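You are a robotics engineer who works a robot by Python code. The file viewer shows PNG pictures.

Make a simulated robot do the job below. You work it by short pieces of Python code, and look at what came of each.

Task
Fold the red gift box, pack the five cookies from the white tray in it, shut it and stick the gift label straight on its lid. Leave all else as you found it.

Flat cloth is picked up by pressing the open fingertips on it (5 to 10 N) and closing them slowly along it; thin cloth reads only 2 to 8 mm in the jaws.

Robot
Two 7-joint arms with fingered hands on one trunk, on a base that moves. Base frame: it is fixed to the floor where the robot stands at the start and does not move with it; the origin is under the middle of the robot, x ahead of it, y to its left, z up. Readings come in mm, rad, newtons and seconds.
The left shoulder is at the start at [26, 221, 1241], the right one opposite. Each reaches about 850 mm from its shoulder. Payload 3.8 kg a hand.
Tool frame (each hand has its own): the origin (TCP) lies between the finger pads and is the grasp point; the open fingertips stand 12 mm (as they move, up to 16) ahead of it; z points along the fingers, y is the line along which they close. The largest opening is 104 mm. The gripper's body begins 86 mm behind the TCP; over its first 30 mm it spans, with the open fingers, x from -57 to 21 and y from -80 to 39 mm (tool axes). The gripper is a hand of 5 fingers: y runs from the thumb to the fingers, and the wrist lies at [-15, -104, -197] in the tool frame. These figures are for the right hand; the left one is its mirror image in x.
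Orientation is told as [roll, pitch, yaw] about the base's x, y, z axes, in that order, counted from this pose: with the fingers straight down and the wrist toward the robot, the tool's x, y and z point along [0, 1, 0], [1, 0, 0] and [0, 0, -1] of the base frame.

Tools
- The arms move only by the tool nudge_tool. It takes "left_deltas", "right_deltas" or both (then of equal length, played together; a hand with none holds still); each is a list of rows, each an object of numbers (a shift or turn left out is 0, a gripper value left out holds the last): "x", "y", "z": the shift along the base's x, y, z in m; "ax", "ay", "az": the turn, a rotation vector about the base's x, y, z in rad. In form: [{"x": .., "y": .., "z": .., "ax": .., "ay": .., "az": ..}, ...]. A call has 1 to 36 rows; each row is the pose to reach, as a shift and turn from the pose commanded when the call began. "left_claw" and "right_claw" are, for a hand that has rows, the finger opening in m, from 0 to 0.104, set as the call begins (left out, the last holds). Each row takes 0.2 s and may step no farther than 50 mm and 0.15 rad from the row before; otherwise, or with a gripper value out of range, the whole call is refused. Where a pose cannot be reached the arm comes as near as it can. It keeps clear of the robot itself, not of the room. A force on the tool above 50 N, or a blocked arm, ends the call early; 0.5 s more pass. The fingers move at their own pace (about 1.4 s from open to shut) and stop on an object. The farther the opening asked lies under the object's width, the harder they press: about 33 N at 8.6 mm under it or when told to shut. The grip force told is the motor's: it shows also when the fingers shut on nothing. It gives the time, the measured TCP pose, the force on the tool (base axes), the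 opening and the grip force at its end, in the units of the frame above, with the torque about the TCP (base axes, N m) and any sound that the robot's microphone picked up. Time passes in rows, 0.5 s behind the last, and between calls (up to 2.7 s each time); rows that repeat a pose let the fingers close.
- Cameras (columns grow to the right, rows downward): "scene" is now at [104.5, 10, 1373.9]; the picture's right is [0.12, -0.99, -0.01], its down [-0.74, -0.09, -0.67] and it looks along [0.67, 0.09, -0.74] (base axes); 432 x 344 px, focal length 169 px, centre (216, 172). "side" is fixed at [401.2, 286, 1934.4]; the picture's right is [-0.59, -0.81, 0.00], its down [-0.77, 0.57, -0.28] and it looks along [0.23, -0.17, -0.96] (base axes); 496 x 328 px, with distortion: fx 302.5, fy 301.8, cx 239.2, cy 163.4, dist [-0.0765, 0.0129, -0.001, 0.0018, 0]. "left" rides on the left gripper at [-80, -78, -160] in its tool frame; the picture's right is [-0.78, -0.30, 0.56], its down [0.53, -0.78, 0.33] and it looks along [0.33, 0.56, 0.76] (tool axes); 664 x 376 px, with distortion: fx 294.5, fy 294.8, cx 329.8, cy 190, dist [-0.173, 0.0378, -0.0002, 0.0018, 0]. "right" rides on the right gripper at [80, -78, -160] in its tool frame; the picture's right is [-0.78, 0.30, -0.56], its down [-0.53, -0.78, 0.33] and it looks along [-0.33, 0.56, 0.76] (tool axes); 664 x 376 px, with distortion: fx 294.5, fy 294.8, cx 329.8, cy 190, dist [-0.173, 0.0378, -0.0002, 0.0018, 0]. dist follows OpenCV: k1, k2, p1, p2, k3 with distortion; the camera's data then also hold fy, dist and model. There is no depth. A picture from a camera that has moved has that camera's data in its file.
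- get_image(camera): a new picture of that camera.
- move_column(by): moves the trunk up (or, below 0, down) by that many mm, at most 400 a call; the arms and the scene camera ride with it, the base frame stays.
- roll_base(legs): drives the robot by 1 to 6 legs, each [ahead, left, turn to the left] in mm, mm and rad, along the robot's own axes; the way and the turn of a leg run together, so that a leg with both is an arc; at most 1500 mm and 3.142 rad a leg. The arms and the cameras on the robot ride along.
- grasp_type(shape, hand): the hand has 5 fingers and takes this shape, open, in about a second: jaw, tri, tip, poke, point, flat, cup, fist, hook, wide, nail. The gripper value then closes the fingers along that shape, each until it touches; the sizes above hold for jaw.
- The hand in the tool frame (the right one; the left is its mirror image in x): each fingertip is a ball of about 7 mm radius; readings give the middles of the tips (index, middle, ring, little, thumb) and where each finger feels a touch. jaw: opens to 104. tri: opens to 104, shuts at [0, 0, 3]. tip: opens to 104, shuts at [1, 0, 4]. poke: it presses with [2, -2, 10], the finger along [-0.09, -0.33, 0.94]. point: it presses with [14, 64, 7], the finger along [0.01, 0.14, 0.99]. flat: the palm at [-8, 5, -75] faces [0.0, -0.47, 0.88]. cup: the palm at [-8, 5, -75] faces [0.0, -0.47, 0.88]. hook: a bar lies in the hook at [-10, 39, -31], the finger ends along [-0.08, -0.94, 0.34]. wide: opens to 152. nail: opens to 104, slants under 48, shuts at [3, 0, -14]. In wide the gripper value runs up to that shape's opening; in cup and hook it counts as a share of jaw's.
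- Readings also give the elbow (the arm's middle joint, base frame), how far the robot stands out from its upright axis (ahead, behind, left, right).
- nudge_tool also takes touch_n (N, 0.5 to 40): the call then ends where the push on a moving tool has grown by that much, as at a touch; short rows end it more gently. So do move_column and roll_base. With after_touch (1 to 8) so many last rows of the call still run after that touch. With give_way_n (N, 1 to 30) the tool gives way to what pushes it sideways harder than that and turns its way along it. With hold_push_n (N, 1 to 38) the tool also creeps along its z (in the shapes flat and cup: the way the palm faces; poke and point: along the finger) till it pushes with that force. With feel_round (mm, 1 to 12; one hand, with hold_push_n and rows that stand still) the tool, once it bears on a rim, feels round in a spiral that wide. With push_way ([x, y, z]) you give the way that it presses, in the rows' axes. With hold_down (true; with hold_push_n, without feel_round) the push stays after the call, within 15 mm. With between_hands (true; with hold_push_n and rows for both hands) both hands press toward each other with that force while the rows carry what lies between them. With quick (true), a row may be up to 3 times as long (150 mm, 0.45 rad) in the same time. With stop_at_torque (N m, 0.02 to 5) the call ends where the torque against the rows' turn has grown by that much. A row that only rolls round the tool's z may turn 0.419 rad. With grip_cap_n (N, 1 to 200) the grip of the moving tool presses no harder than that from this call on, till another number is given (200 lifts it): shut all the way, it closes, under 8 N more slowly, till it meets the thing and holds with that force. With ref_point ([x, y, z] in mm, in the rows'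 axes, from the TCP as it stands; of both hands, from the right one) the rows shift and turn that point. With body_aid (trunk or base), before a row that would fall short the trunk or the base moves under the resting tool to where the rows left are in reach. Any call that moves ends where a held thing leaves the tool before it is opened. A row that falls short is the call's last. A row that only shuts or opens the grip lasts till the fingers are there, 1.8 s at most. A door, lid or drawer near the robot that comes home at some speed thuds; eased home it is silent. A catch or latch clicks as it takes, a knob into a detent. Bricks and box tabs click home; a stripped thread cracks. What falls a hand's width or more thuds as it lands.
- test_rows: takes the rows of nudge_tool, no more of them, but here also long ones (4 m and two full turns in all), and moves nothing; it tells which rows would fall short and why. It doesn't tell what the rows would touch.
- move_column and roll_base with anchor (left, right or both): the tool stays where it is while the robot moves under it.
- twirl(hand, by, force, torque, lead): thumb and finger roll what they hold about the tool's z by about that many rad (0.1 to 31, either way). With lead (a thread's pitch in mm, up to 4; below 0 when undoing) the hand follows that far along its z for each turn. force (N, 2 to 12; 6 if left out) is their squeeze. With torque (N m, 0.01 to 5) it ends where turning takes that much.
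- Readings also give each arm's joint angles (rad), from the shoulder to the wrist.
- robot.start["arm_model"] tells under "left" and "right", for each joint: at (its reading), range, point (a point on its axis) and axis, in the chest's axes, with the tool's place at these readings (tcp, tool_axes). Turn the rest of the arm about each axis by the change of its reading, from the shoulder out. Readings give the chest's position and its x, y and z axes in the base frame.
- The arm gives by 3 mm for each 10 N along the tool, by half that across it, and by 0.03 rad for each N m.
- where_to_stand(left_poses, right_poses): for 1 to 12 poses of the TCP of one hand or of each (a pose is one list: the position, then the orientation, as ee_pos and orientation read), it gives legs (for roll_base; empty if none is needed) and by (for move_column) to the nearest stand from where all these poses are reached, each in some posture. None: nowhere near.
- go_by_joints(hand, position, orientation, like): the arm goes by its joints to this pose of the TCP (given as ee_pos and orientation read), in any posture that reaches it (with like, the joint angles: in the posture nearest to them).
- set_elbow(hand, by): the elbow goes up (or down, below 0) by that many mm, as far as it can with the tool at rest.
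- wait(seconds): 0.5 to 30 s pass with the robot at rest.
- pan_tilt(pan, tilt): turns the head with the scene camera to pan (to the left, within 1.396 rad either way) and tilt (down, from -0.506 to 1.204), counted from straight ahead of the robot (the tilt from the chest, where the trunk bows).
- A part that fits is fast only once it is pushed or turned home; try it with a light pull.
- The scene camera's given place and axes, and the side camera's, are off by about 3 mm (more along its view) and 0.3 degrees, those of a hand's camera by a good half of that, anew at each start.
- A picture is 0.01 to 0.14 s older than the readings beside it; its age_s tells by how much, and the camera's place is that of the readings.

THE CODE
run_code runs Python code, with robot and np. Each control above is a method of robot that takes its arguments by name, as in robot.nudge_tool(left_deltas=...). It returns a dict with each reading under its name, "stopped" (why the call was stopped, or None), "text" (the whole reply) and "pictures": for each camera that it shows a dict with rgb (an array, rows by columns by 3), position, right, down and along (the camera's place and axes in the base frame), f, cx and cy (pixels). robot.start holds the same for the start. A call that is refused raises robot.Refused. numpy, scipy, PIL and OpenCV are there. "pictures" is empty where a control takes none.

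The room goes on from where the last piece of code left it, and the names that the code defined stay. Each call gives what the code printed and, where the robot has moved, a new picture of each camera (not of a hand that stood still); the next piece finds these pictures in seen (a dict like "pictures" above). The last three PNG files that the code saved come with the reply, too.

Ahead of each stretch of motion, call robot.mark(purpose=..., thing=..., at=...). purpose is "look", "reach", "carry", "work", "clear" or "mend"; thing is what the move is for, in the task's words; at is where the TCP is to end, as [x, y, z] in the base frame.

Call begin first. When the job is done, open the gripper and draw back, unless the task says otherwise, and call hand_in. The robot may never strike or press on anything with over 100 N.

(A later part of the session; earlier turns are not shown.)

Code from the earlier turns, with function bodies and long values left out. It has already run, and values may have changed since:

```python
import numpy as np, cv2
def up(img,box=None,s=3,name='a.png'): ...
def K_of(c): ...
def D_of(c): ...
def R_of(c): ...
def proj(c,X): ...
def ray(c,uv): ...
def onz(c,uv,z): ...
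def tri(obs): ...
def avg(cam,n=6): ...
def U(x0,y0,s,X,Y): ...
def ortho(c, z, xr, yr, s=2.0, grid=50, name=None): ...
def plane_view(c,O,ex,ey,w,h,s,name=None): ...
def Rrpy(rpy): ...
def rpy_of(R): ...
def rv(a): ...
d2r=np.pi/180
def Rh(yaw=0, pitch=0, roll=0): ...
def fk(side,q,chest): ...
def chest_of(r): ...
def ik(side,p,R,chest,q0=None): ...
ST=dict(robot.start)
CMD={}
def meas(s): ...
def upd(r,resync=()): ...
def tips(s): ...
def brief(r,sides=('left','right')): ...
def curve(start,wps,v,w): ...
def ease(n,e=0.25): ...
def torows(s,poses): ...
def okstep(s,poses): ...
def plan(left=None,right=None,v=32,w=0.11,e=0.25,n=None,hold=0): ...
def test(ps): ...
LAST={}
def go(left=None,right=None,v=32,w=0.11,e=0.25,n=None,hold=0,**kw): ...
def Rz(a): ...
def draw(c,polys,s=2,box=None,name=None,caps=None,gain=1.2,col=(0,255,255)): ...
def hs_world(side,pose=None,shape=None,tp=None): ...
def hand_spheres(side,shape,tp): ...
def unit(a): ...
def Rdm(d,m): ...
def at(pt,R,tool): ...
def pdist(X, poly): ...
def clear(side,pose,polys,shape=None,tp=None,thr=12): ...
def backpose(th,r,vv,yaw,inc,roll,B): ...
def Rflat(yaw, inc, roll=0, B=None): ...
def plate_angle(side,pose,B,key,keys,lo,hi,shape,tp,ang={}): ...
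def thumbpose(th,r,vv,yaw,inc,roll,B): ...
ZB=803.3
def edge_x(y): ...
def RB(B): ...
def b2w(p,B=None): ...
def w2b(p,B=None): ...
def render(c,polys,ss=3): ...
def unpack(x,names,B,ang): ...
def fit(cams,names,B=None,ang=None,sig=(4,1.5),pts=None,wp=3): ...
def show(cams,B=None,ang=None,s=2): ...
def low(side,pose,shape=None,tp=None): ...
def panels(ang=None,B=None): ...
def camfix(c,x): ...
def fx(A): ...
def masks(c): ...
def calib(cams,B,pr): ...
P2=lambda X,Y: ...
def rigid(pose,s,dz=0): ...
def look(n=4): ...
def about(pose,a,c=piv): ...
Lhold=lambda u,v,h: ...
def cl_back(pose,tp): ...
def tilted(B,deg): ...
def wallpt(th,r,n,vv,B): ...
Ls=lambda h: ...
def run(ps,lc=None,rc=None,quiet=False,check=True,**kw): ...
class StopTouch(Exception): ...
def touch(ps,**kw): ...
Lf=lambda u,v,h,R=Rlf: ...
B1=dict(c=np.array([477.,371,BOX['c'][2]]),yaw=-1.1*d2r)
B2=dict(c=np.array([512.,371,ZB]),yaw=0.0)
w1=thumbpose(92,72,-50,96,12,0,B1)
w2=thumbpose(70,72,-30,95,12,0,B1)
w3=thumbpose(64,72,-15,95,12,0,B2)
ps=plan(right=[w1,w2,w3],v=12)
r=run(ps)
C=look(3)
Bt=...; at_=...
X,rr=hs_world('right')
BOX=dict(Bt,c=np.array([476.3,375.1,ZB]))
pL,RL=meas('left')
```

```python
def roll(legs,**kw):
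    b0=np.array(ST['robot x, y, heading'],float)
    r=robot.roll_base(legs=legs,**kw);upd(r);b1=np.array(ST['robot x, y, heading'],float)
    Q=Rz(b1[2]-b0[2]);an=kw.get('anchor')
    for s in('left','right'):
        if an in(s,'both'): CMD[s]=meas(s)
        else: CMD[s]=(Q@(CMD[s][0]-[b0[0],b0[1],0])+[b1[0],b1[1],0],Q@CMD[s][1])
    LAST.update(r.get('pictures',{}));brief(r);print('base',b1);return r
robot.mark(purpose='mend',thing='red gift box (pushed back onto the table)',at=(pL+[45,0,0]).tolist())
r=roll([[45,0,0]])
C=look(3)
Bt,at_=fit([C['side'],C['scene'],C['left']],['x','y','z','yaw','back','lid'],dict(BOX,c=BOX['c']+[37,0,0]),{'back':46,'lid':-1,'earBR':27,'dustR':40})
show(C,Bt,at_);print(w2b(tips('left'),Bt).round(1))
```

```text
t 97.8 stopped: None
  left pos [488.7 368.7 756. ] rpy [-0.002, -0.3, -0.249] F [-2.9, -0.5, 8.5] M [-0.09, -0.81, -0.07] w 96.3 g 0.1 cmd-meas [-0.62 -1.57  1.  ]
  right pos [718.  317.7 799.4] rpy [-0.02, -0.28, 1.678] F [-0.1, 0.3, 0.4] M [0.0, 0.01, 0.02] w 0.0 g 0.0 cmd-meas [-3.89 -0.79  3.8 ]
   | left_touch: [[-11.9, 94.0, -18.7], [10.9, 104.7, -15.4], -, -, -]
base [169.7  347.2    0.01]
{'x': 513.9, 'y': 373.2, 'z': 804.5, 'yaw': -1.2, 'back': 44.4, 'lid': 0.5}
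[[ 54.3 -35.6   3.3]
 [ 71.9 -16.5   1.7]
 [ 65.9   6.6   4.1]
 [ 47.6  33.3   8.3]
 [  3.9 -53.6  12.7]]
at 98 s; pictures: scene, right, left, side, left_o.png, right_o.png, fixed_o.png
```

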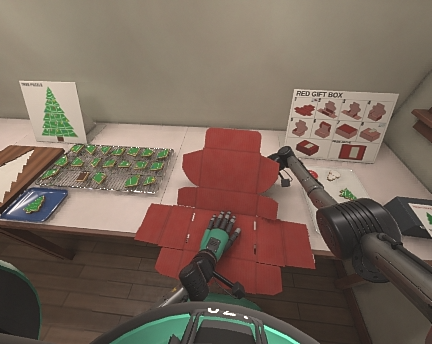

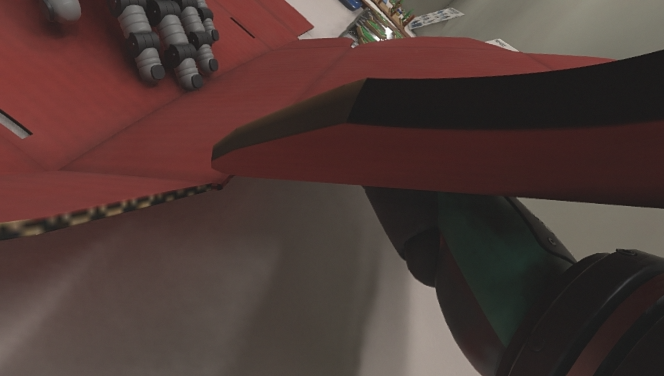

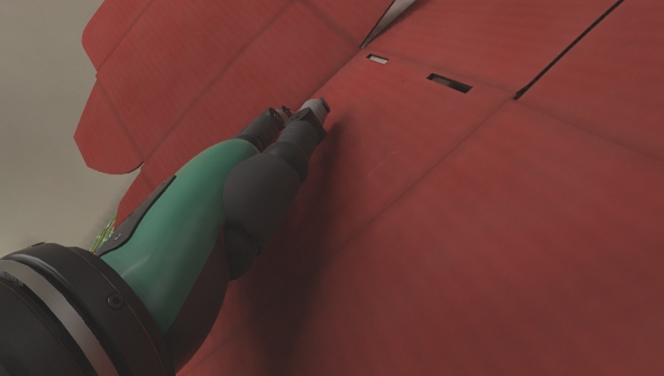

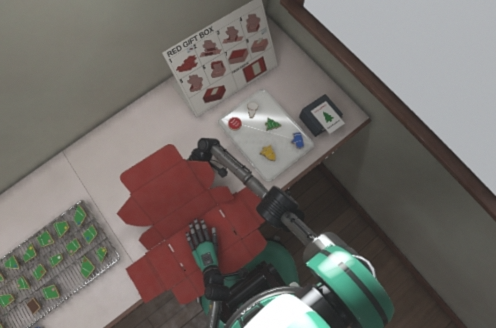

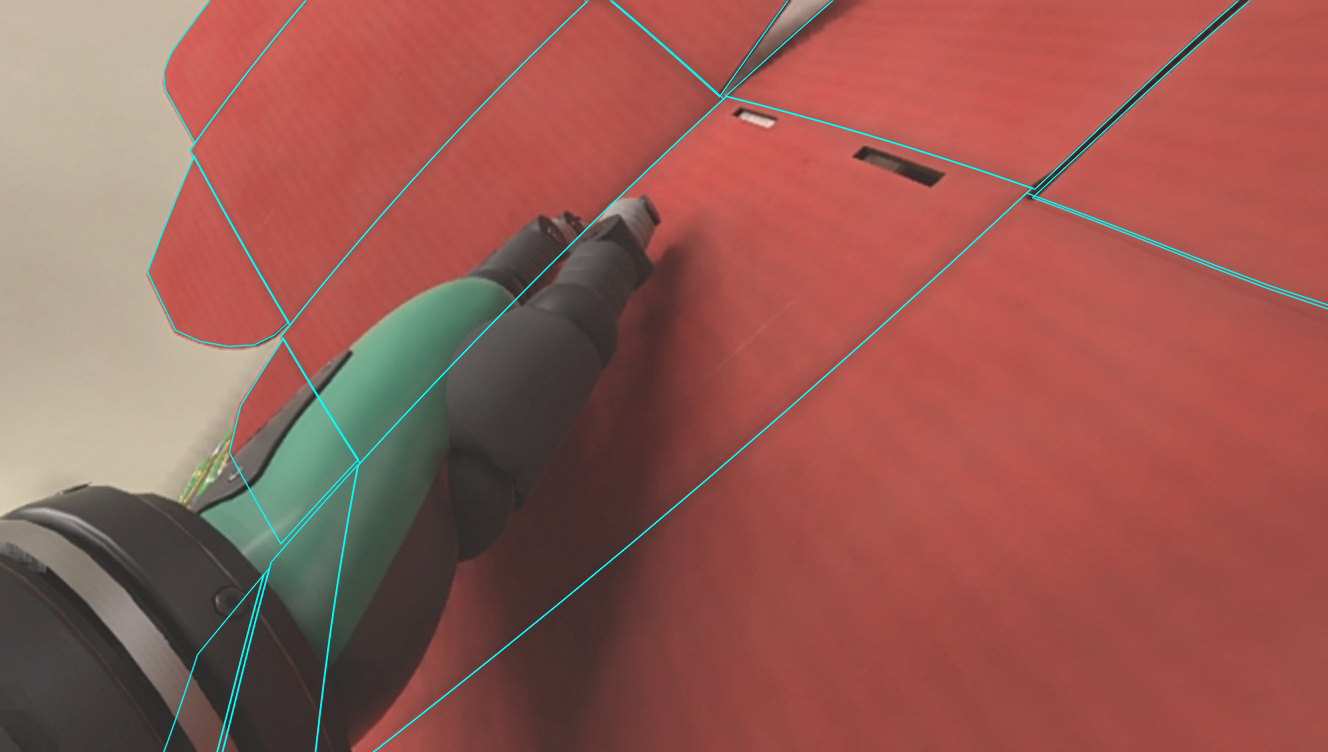

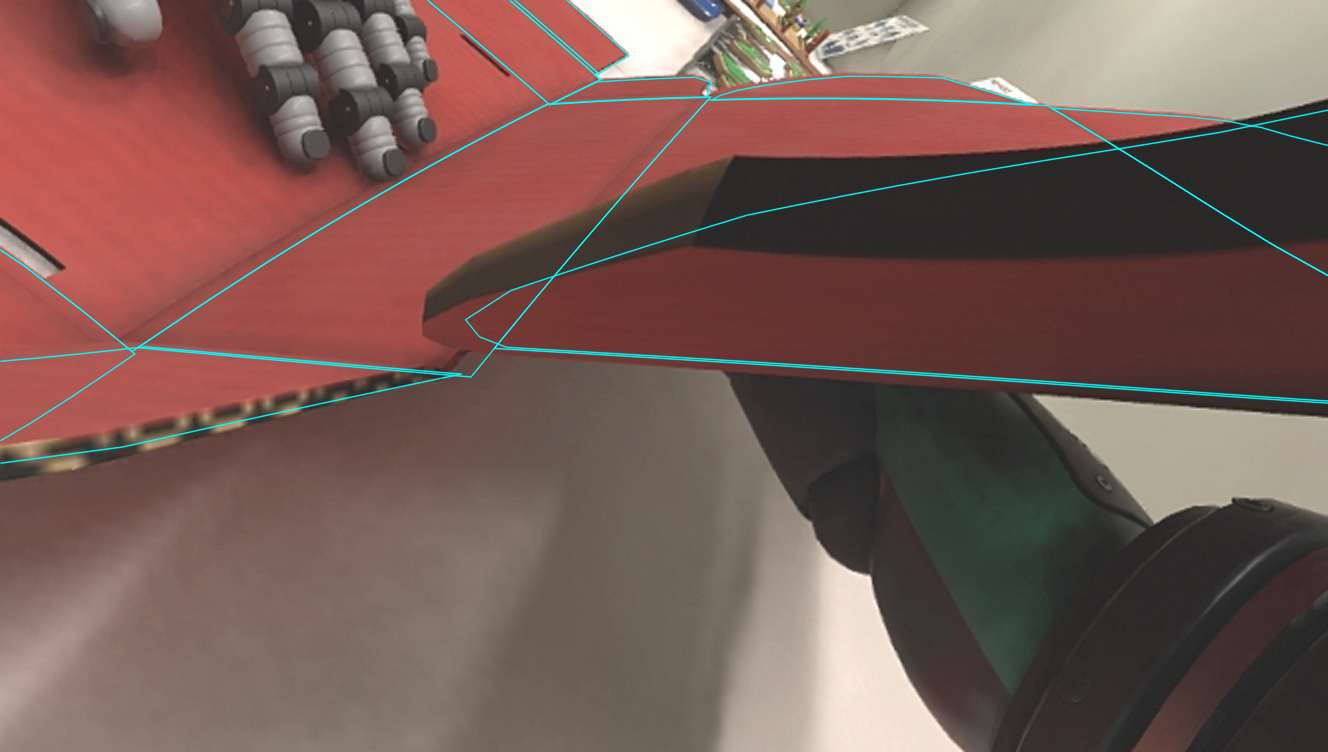

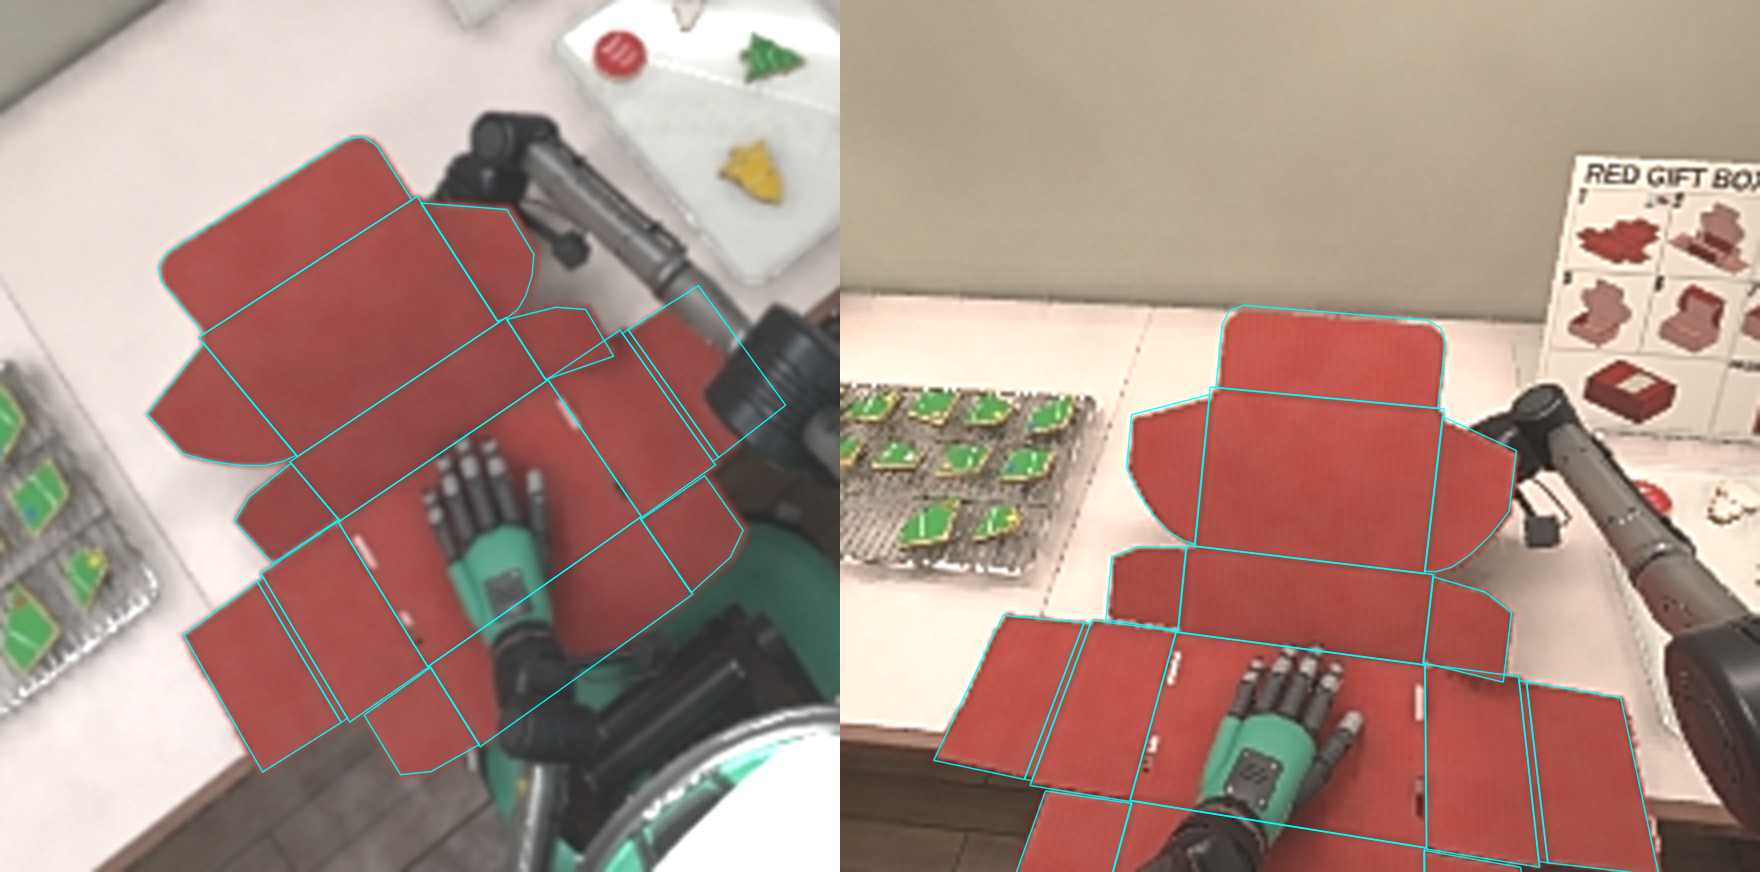

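```python
BOX=dict(c=np.array([514.,373.5,ZB]),yaw=-1.2*d2r)
CMD['left']=meas('left');CMD['right']=meas('right')
pL,RL=meas('left')
robot.mark(purpose='reach',thing='red gift box (base, to hold it down)',at=(pL+[-27,0,0]).tolist())
r=go(left=[(pL+[-3,0,9],RL),(pL+[-22,0,9.5],RL),(pL+[-27,0,6],RL)],v=10)
print(w2b(tips('left')).round(1))
r=run({'left':[CMD['left']]*6},hold_push_n=12,push_way=[0,0,-1],hold_down=True)
print(w2b(tips('left')).round(1))
```

```text
t 99.4 stopped: None
  left pos [462.1 366.7 763.1] rpy [-0.002, -0.3, -0.249] F [0.5, -0.1, -0.2] M [-0.02, 0.0, 0.02] w 0.2 g 0.1 cmd-meas [-0.4  2.  -1.1]
   | left joints allow a turn about the tool's z of: [5.236, -0.175]
[[ 28.6 -38.8  10.2]
 [ 42.9 -19.2   8.5]
 [ 40.1   4.7  11.8]
 [ 21.   30.4  16.6]
 [-22.8 -56.5  21. ]]
t 101.2 stopped: None
  left pos [464.6 366.4 752.1] rpy [0.001, -0.336, -0.249] F [-0.6, 0.1, 10.5] M [-0.12, -0.95, 0.11] w 96.0 g 0.0 cmd-meas [0. 0. 0.]
   | left_mean force: [-0.89, 0.65, 5.95]
   | left_still pressing with: 12
   | left_touch: [[-12.3, 94.3, -21.1], [11.2, 106.1, -16.5], [33.2, 96.7, -20.7], -, -]
   | right_mean force: [-0.02, 0.05, -0.01]
   | left joints allow a turn about the tool's z of: [5.236, -0.175]
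[[ 28.3 -38.8   5.8]
 [ 46.4 -19.    4.1]
 [ 41.6   4.5   5.2]
 [ 21.4  30.6   8. ]
 [-22.5 -56.4  11.2]]
at 101 s; pictures: scene, left, side
```

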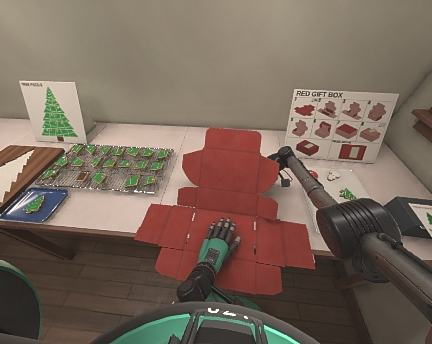

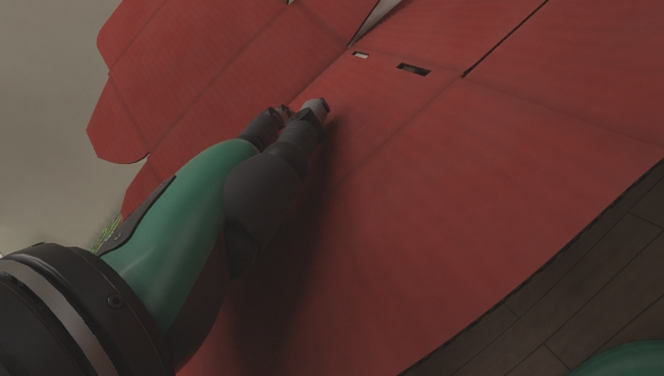

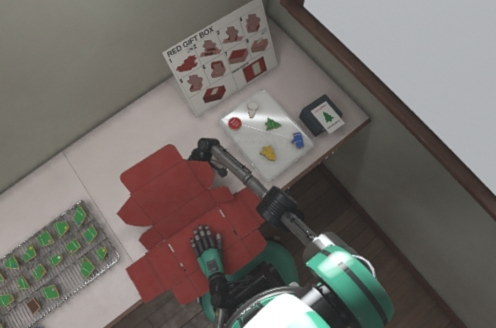

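```python
CMD['right']=meas('right')
w=[thumbpose(75,68,-17,96,12,0,BOX),thumbpose(92,67,-17,96,12,0,BOX),thumbpose(110,72,-17,96,12,0,BOX),thumbpose(128,78,-17,96,12,0,BOX)]
ps=plan(right=w,v=6)
robot.mark(purpose='work',thing='red gift box (fold the back wall)',at=w[-1][0].tolist())
print(touch(ps,touch_n=11))
print(ST['left_ft_force'],w2b(tips('left')).round(1),w2b(tips('right')).round(1))
C=look(3)
Bt,at_=fit([C['side'],C['scene'],C['right']],['x','y','z','yaw','roll','back','lid','earBR'],BOX,{'back':120,'lid':4,'earBR':20,'dustR':42})
show(C,Bt,at_)
```

```text
t 106.8 stopped: stopped in row 23 (right hand): the force on the tool changed by as much as was asked; the commanded pose now lies on the row's line, as far along as the tool got
  right pos [612.1 317.7 815.2] rpy [0.019, -0.286, 1.625] F [9.6, 2.4, 0.3] M [-0.13, 0.58, -0.52] w 0.0 g 0.0 cmd-meas [0. 0. 0.]
   | left_still pressing with: 12
   | left_touch: [[-12.7, 94.0, -19.8], [9.1, 102.5, -15.5], [32.4, 94.4, -17.1], -, -]
   | right_touch: [-, -, -, -, [44.0, 57.1, -42.5]]
   | right joints allow a turn about the tool's z of: [1.571, -2.094]
   | stopped in row 23 (right hand): the force on the tool changed by as much as was asked; the commanded pose now lies on the row's line, as far along as the tool got
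True
[-4.2, -0.2, 14.1] [[ 26.6 -38.3   8.9]
 [ 42.8 -20.6   8.3]
 [ 38.6   4.2   9.1]
 [ 20.2  30.6  13.7]
 [-24.2 -56.1  17. ]] [[ 81.8  29.6  62.8]
 [102.4  42.7  61. ]
 [125.2  35.7  61.4]
 [149.6  13.2  66.8]
 [ 58.9 -15.8  74.7]]
{'x': 504.6, 'y': 373.8, 'z': 813.1, 'yaw': -1.5, 'roll': -1.5, 'back': 104.1, 'lid': 5.1, 'earBR': -0.1}
at 107 s; pictures: scene, right, left, side, left_o.png, right_o.png, fixed_o.png
```

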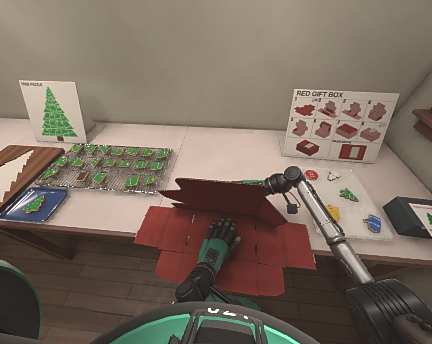

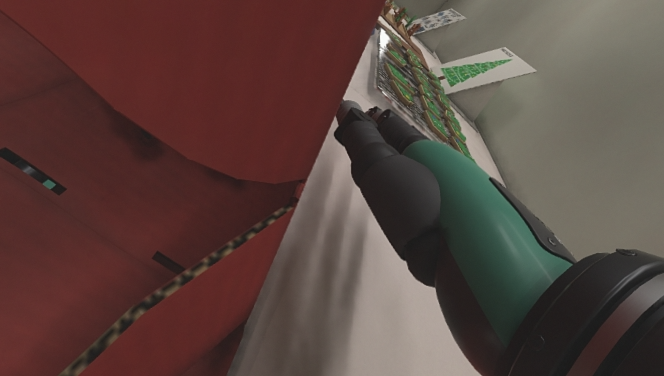

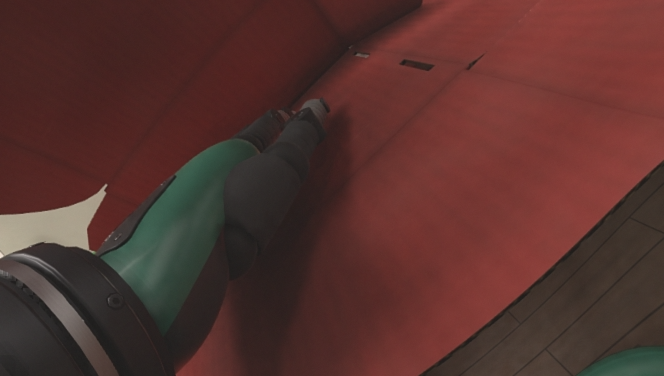

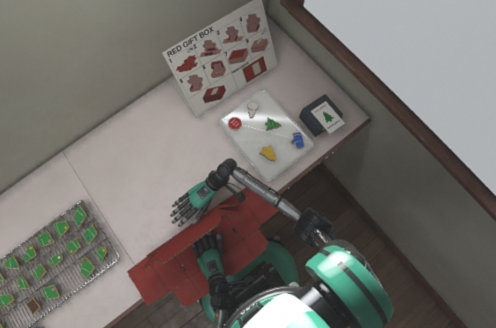

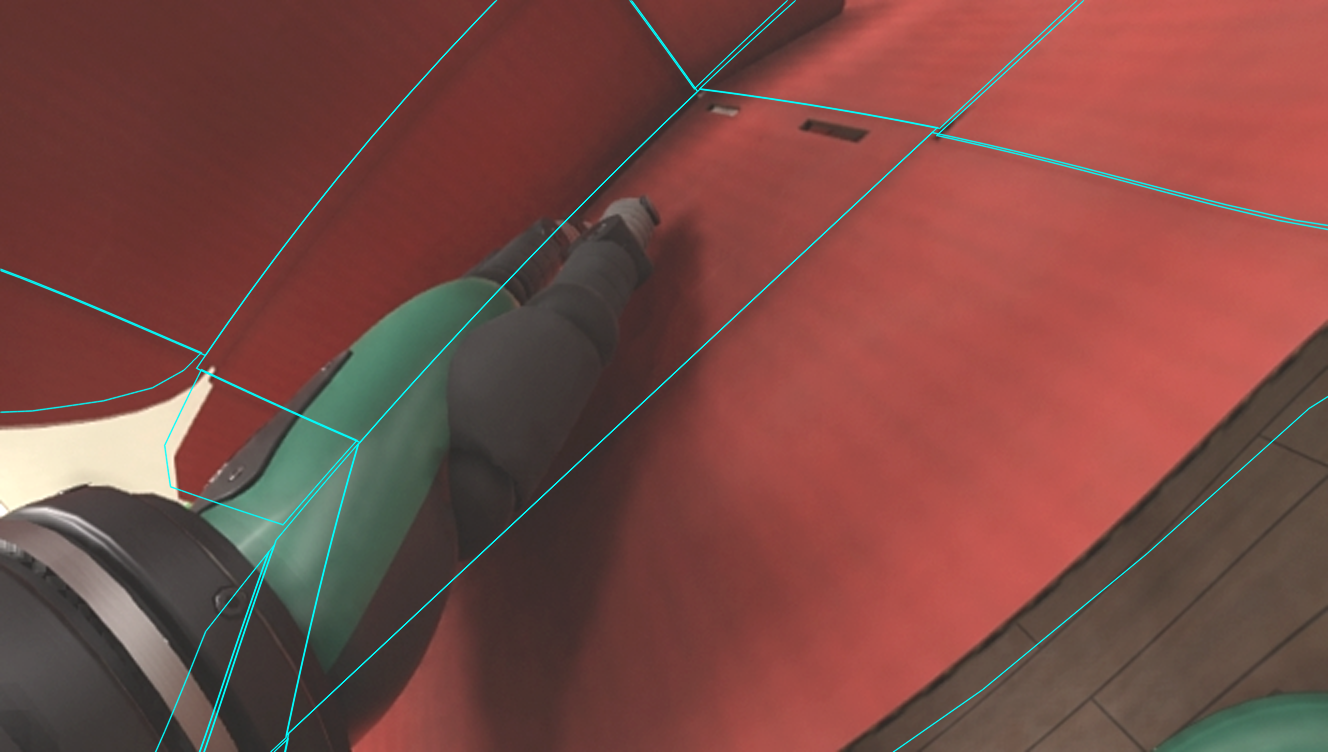

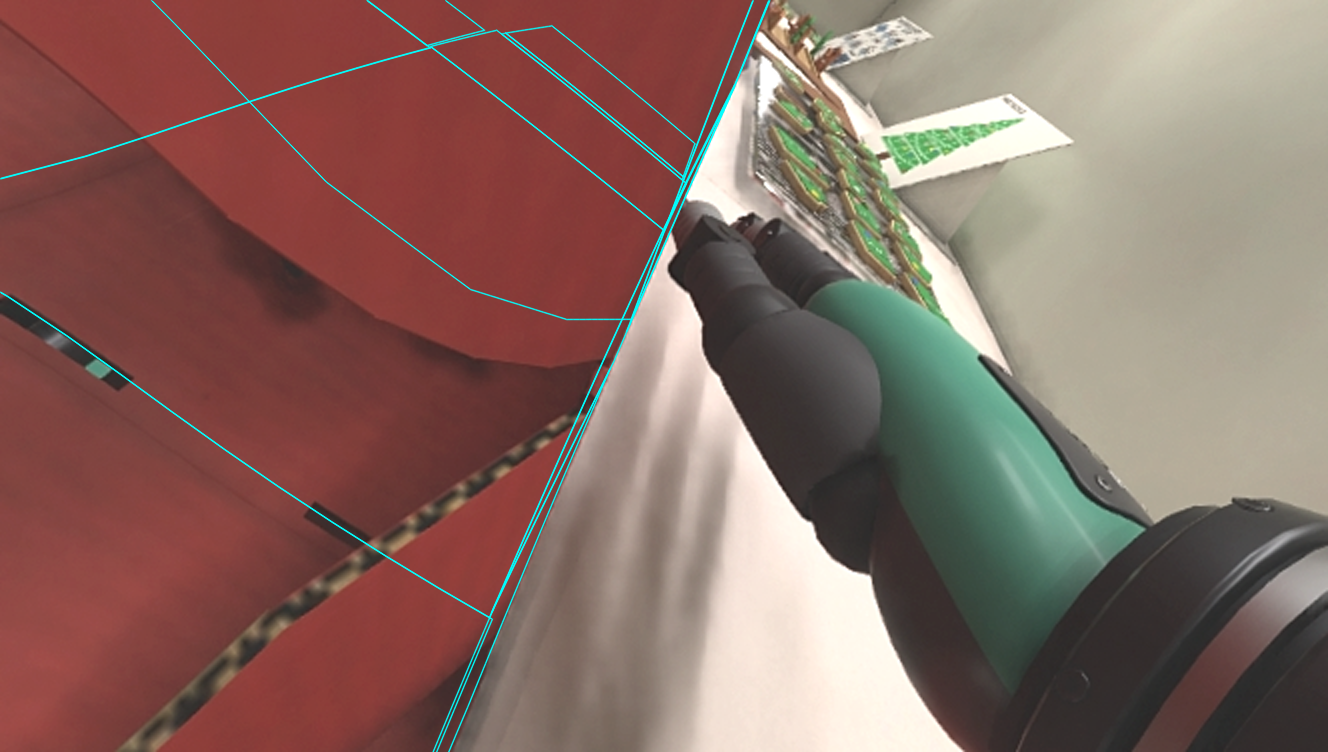

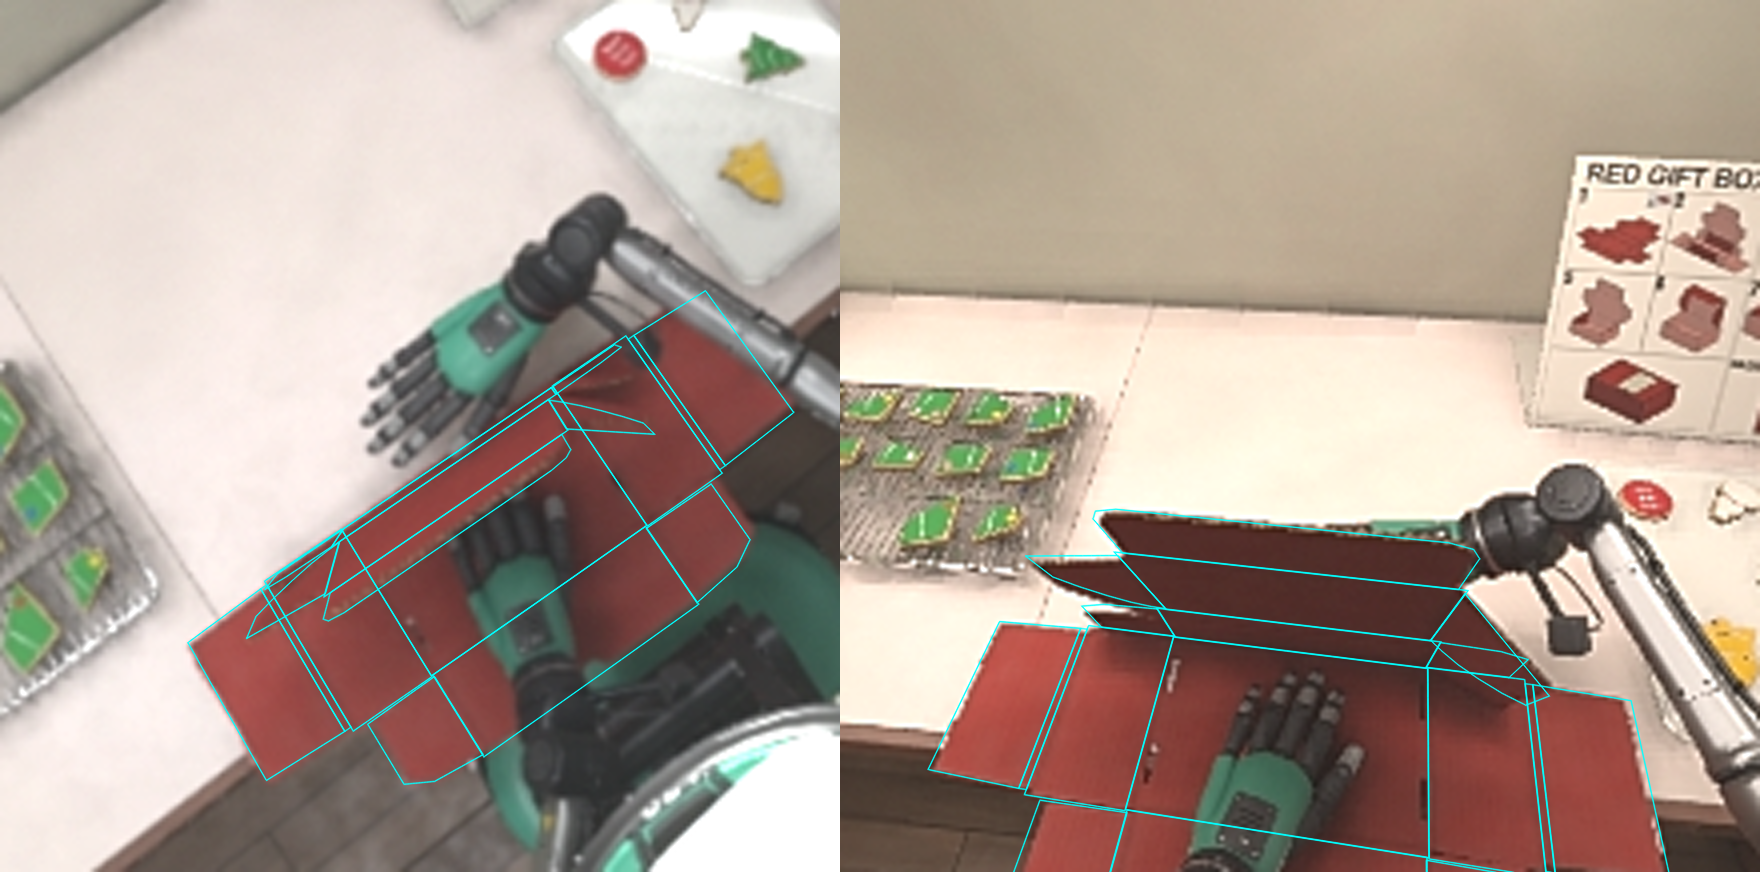

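```python
Bt,at_=fit([C['side'],C['scene'],C['left']],['x','y','z','yaw','roll','pitch','back','lid','outR'],dict(BOX,c=BOX['c']+[-4,0,3],roll=-1.5*d2r),{'back':108,'lid':3,'earBR':27,'dustR':42,'outR':-3})
show(C,Bt,at_);print(w2b(tips('right'),Bt).round(1),w2b(tips('left'),Bt).round(1))
print(panels(at_,Bt)['earBR'].round(1),panels(at_,Bt)['base'].round(1))
```

```text
{'x': 505.3, 'y': 375.2, 'z': 807.9, 'yaw': -0.2, 'roll': -0.8, 'pitch': 3.4, 'back': 107.0, 'lid': 4.2, 'outR': -1.7}
[[ 87.4  25.6  63.8]
 [108.3  38.5  63.4]
 [130.9  31.1  65.1]
 [154.6   8.   71.6]
 [ 63.1 -19.5  73.7]] [[ 34.3 -40.5   5.8]
 [ 50.9 -23.    6.4]
 [ 47.1   1.8   7.3]
 [ 28.9  28.4  11.2]
 [-17.1 -57.5  10.6]]
[[582.  259.4 806.9]
 [549.8 195.3 801. ]
 [535.4 196.2 860.3]
 [543.  217.7 875.2]
 [563.1 260.6 884.6]] [[427.3 258.1 814.1]
 [582.5 257.4 804.9]
 [583.3 492.4 801.7]
 [428.2 493.  810.8]]
at 107 s; pictures: left_o.png, right_o.png, fixed_o.png
```

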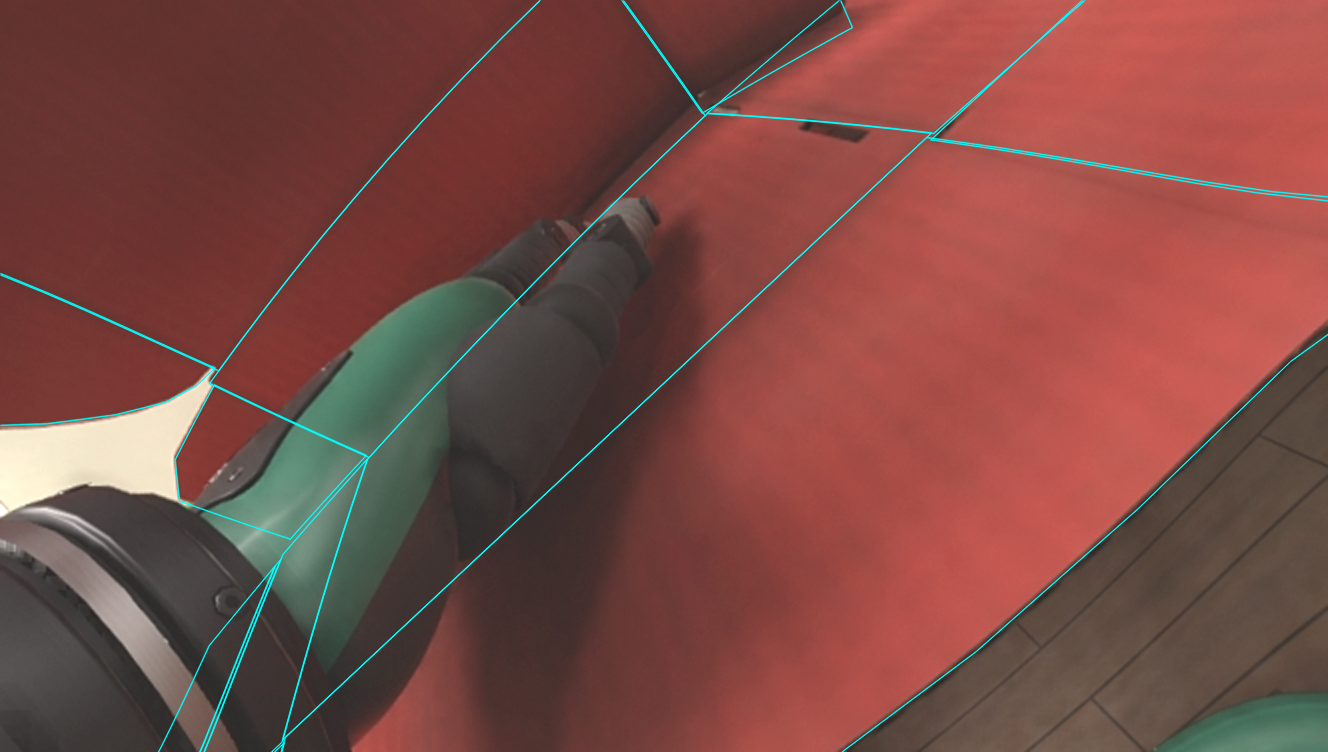

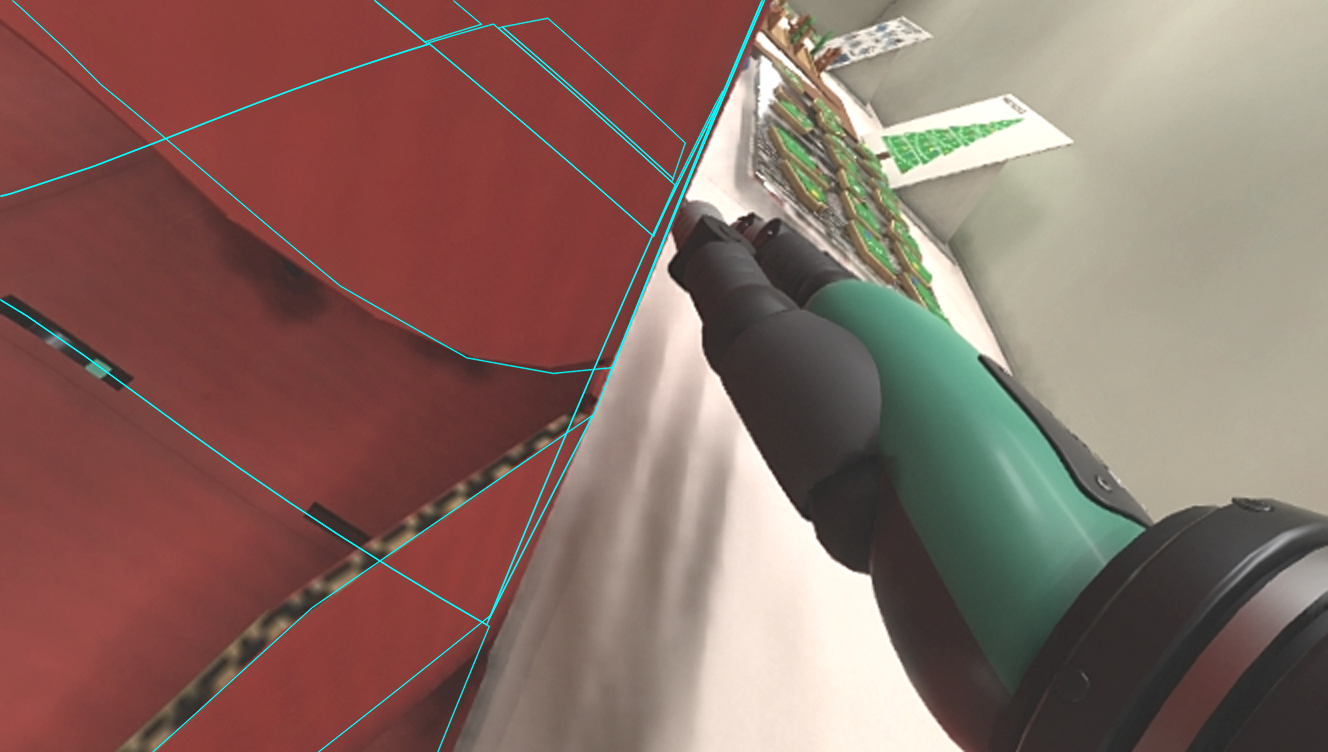

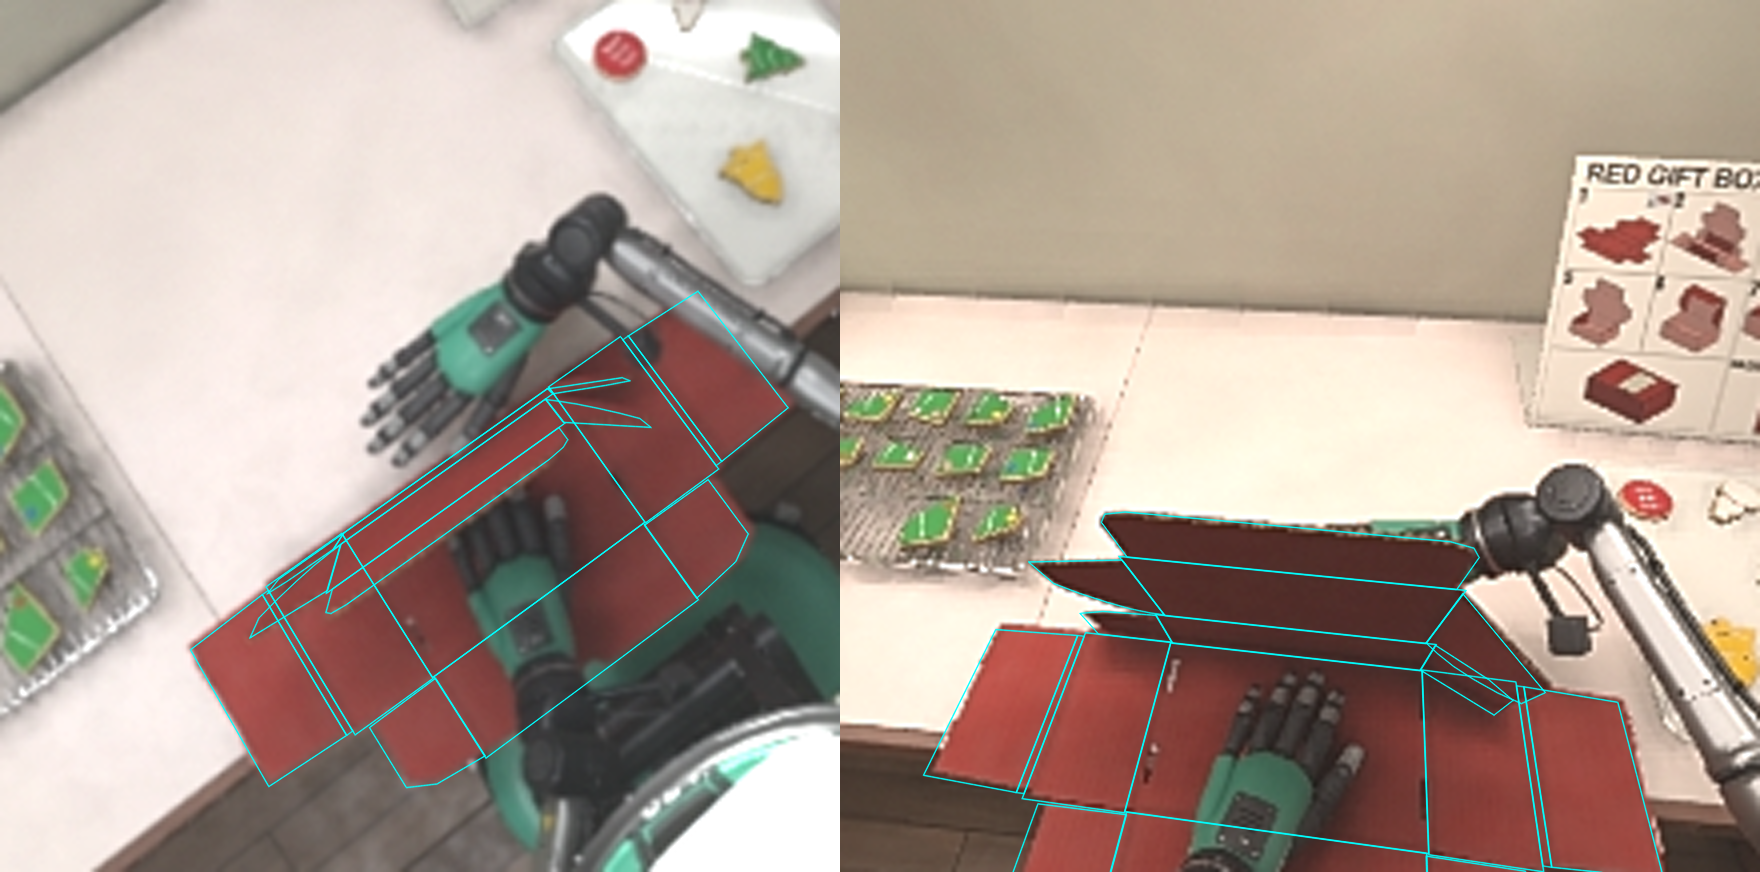

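```python
pR,RR_=CMD['right']
ps=plan(right=[(pR+[-22,0,-3],RR_)],v=3.5,e=0)
robot.mark(purpose='work',thing='red gift box (fold the back wall)',at=ps['right'][-1][0].tolist())
print(touch(ps,touch_n=4))
print(ST['left_ft_force'],w2b(tips('left')).round(1),w2b(tips('right')).round(1))
C=look(3)
Bt,at_=fit([C['side'],C['scene'],C['left']],['x','y','z','yaw','roll','back','lid'],dict(BOX,c=BOX['c']+[-6,0,5],roll=-2*d2r),{'back':120,'lid':5,'earBR':27,'dustR':42,'outR':-6,'inR':6})
show(C,Bt,at_)
```

```text
t 108.7 stopped: stopped in row 6 (right hand): the force on the tool changed by as much as was asked; the commanded pose now lies on the row's line, as far along as the tool got
  right pos [599.6 317.3 813.9] rpy [0.013, -0.285, 1.639] F [1.3, -0.9, 1.7] M [0.04, 0.12, -0.02] w 0.0 g 0.0 cmd-meas [0. 0. 0.]
   | left_still pressing with: 12
   | left_touch: [[-11.0, 92.3, -17.2], [10.1, 102.3, -13.6], -, -, -]
   | right_touch: [-, -, -, -, [51.7, 57.0, -40.0]]
   | right joints allow a turn about the tool's z of: [1.571, -2.094]
   | stopped in row 6 (right hand): the force on the tool changed by as much as was asked; the commanded pose now lies on the row's line, as far along as the tool got
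True
[-3.8, 0.5, 8.5] [[ 26.6 -38.6   4.7]
 [ 42.6 -20.1   4.5]
 [ 38.7   2.3   7.8]
 [ 20.5  29.1  12.3]
 [-23.8 -57.6  15.9]] [[ 68.   28.7  61.3]
 [ 88.4  42.1  59.6]
 [111.4  35.4  60.2]
 [136.   13.2  65.8]
 [ 38.5 -19.3  71.6]]
{'x': 495.7, 'y': 372.3, 'z': 806.0, 'yaw': -1.0, 'roll': -1.1, 'back': 114.7, 'lid': -8.6}
at 109 s; pictures: scene, right, side, left_o.png, right_o.png, fixed_o.png
```

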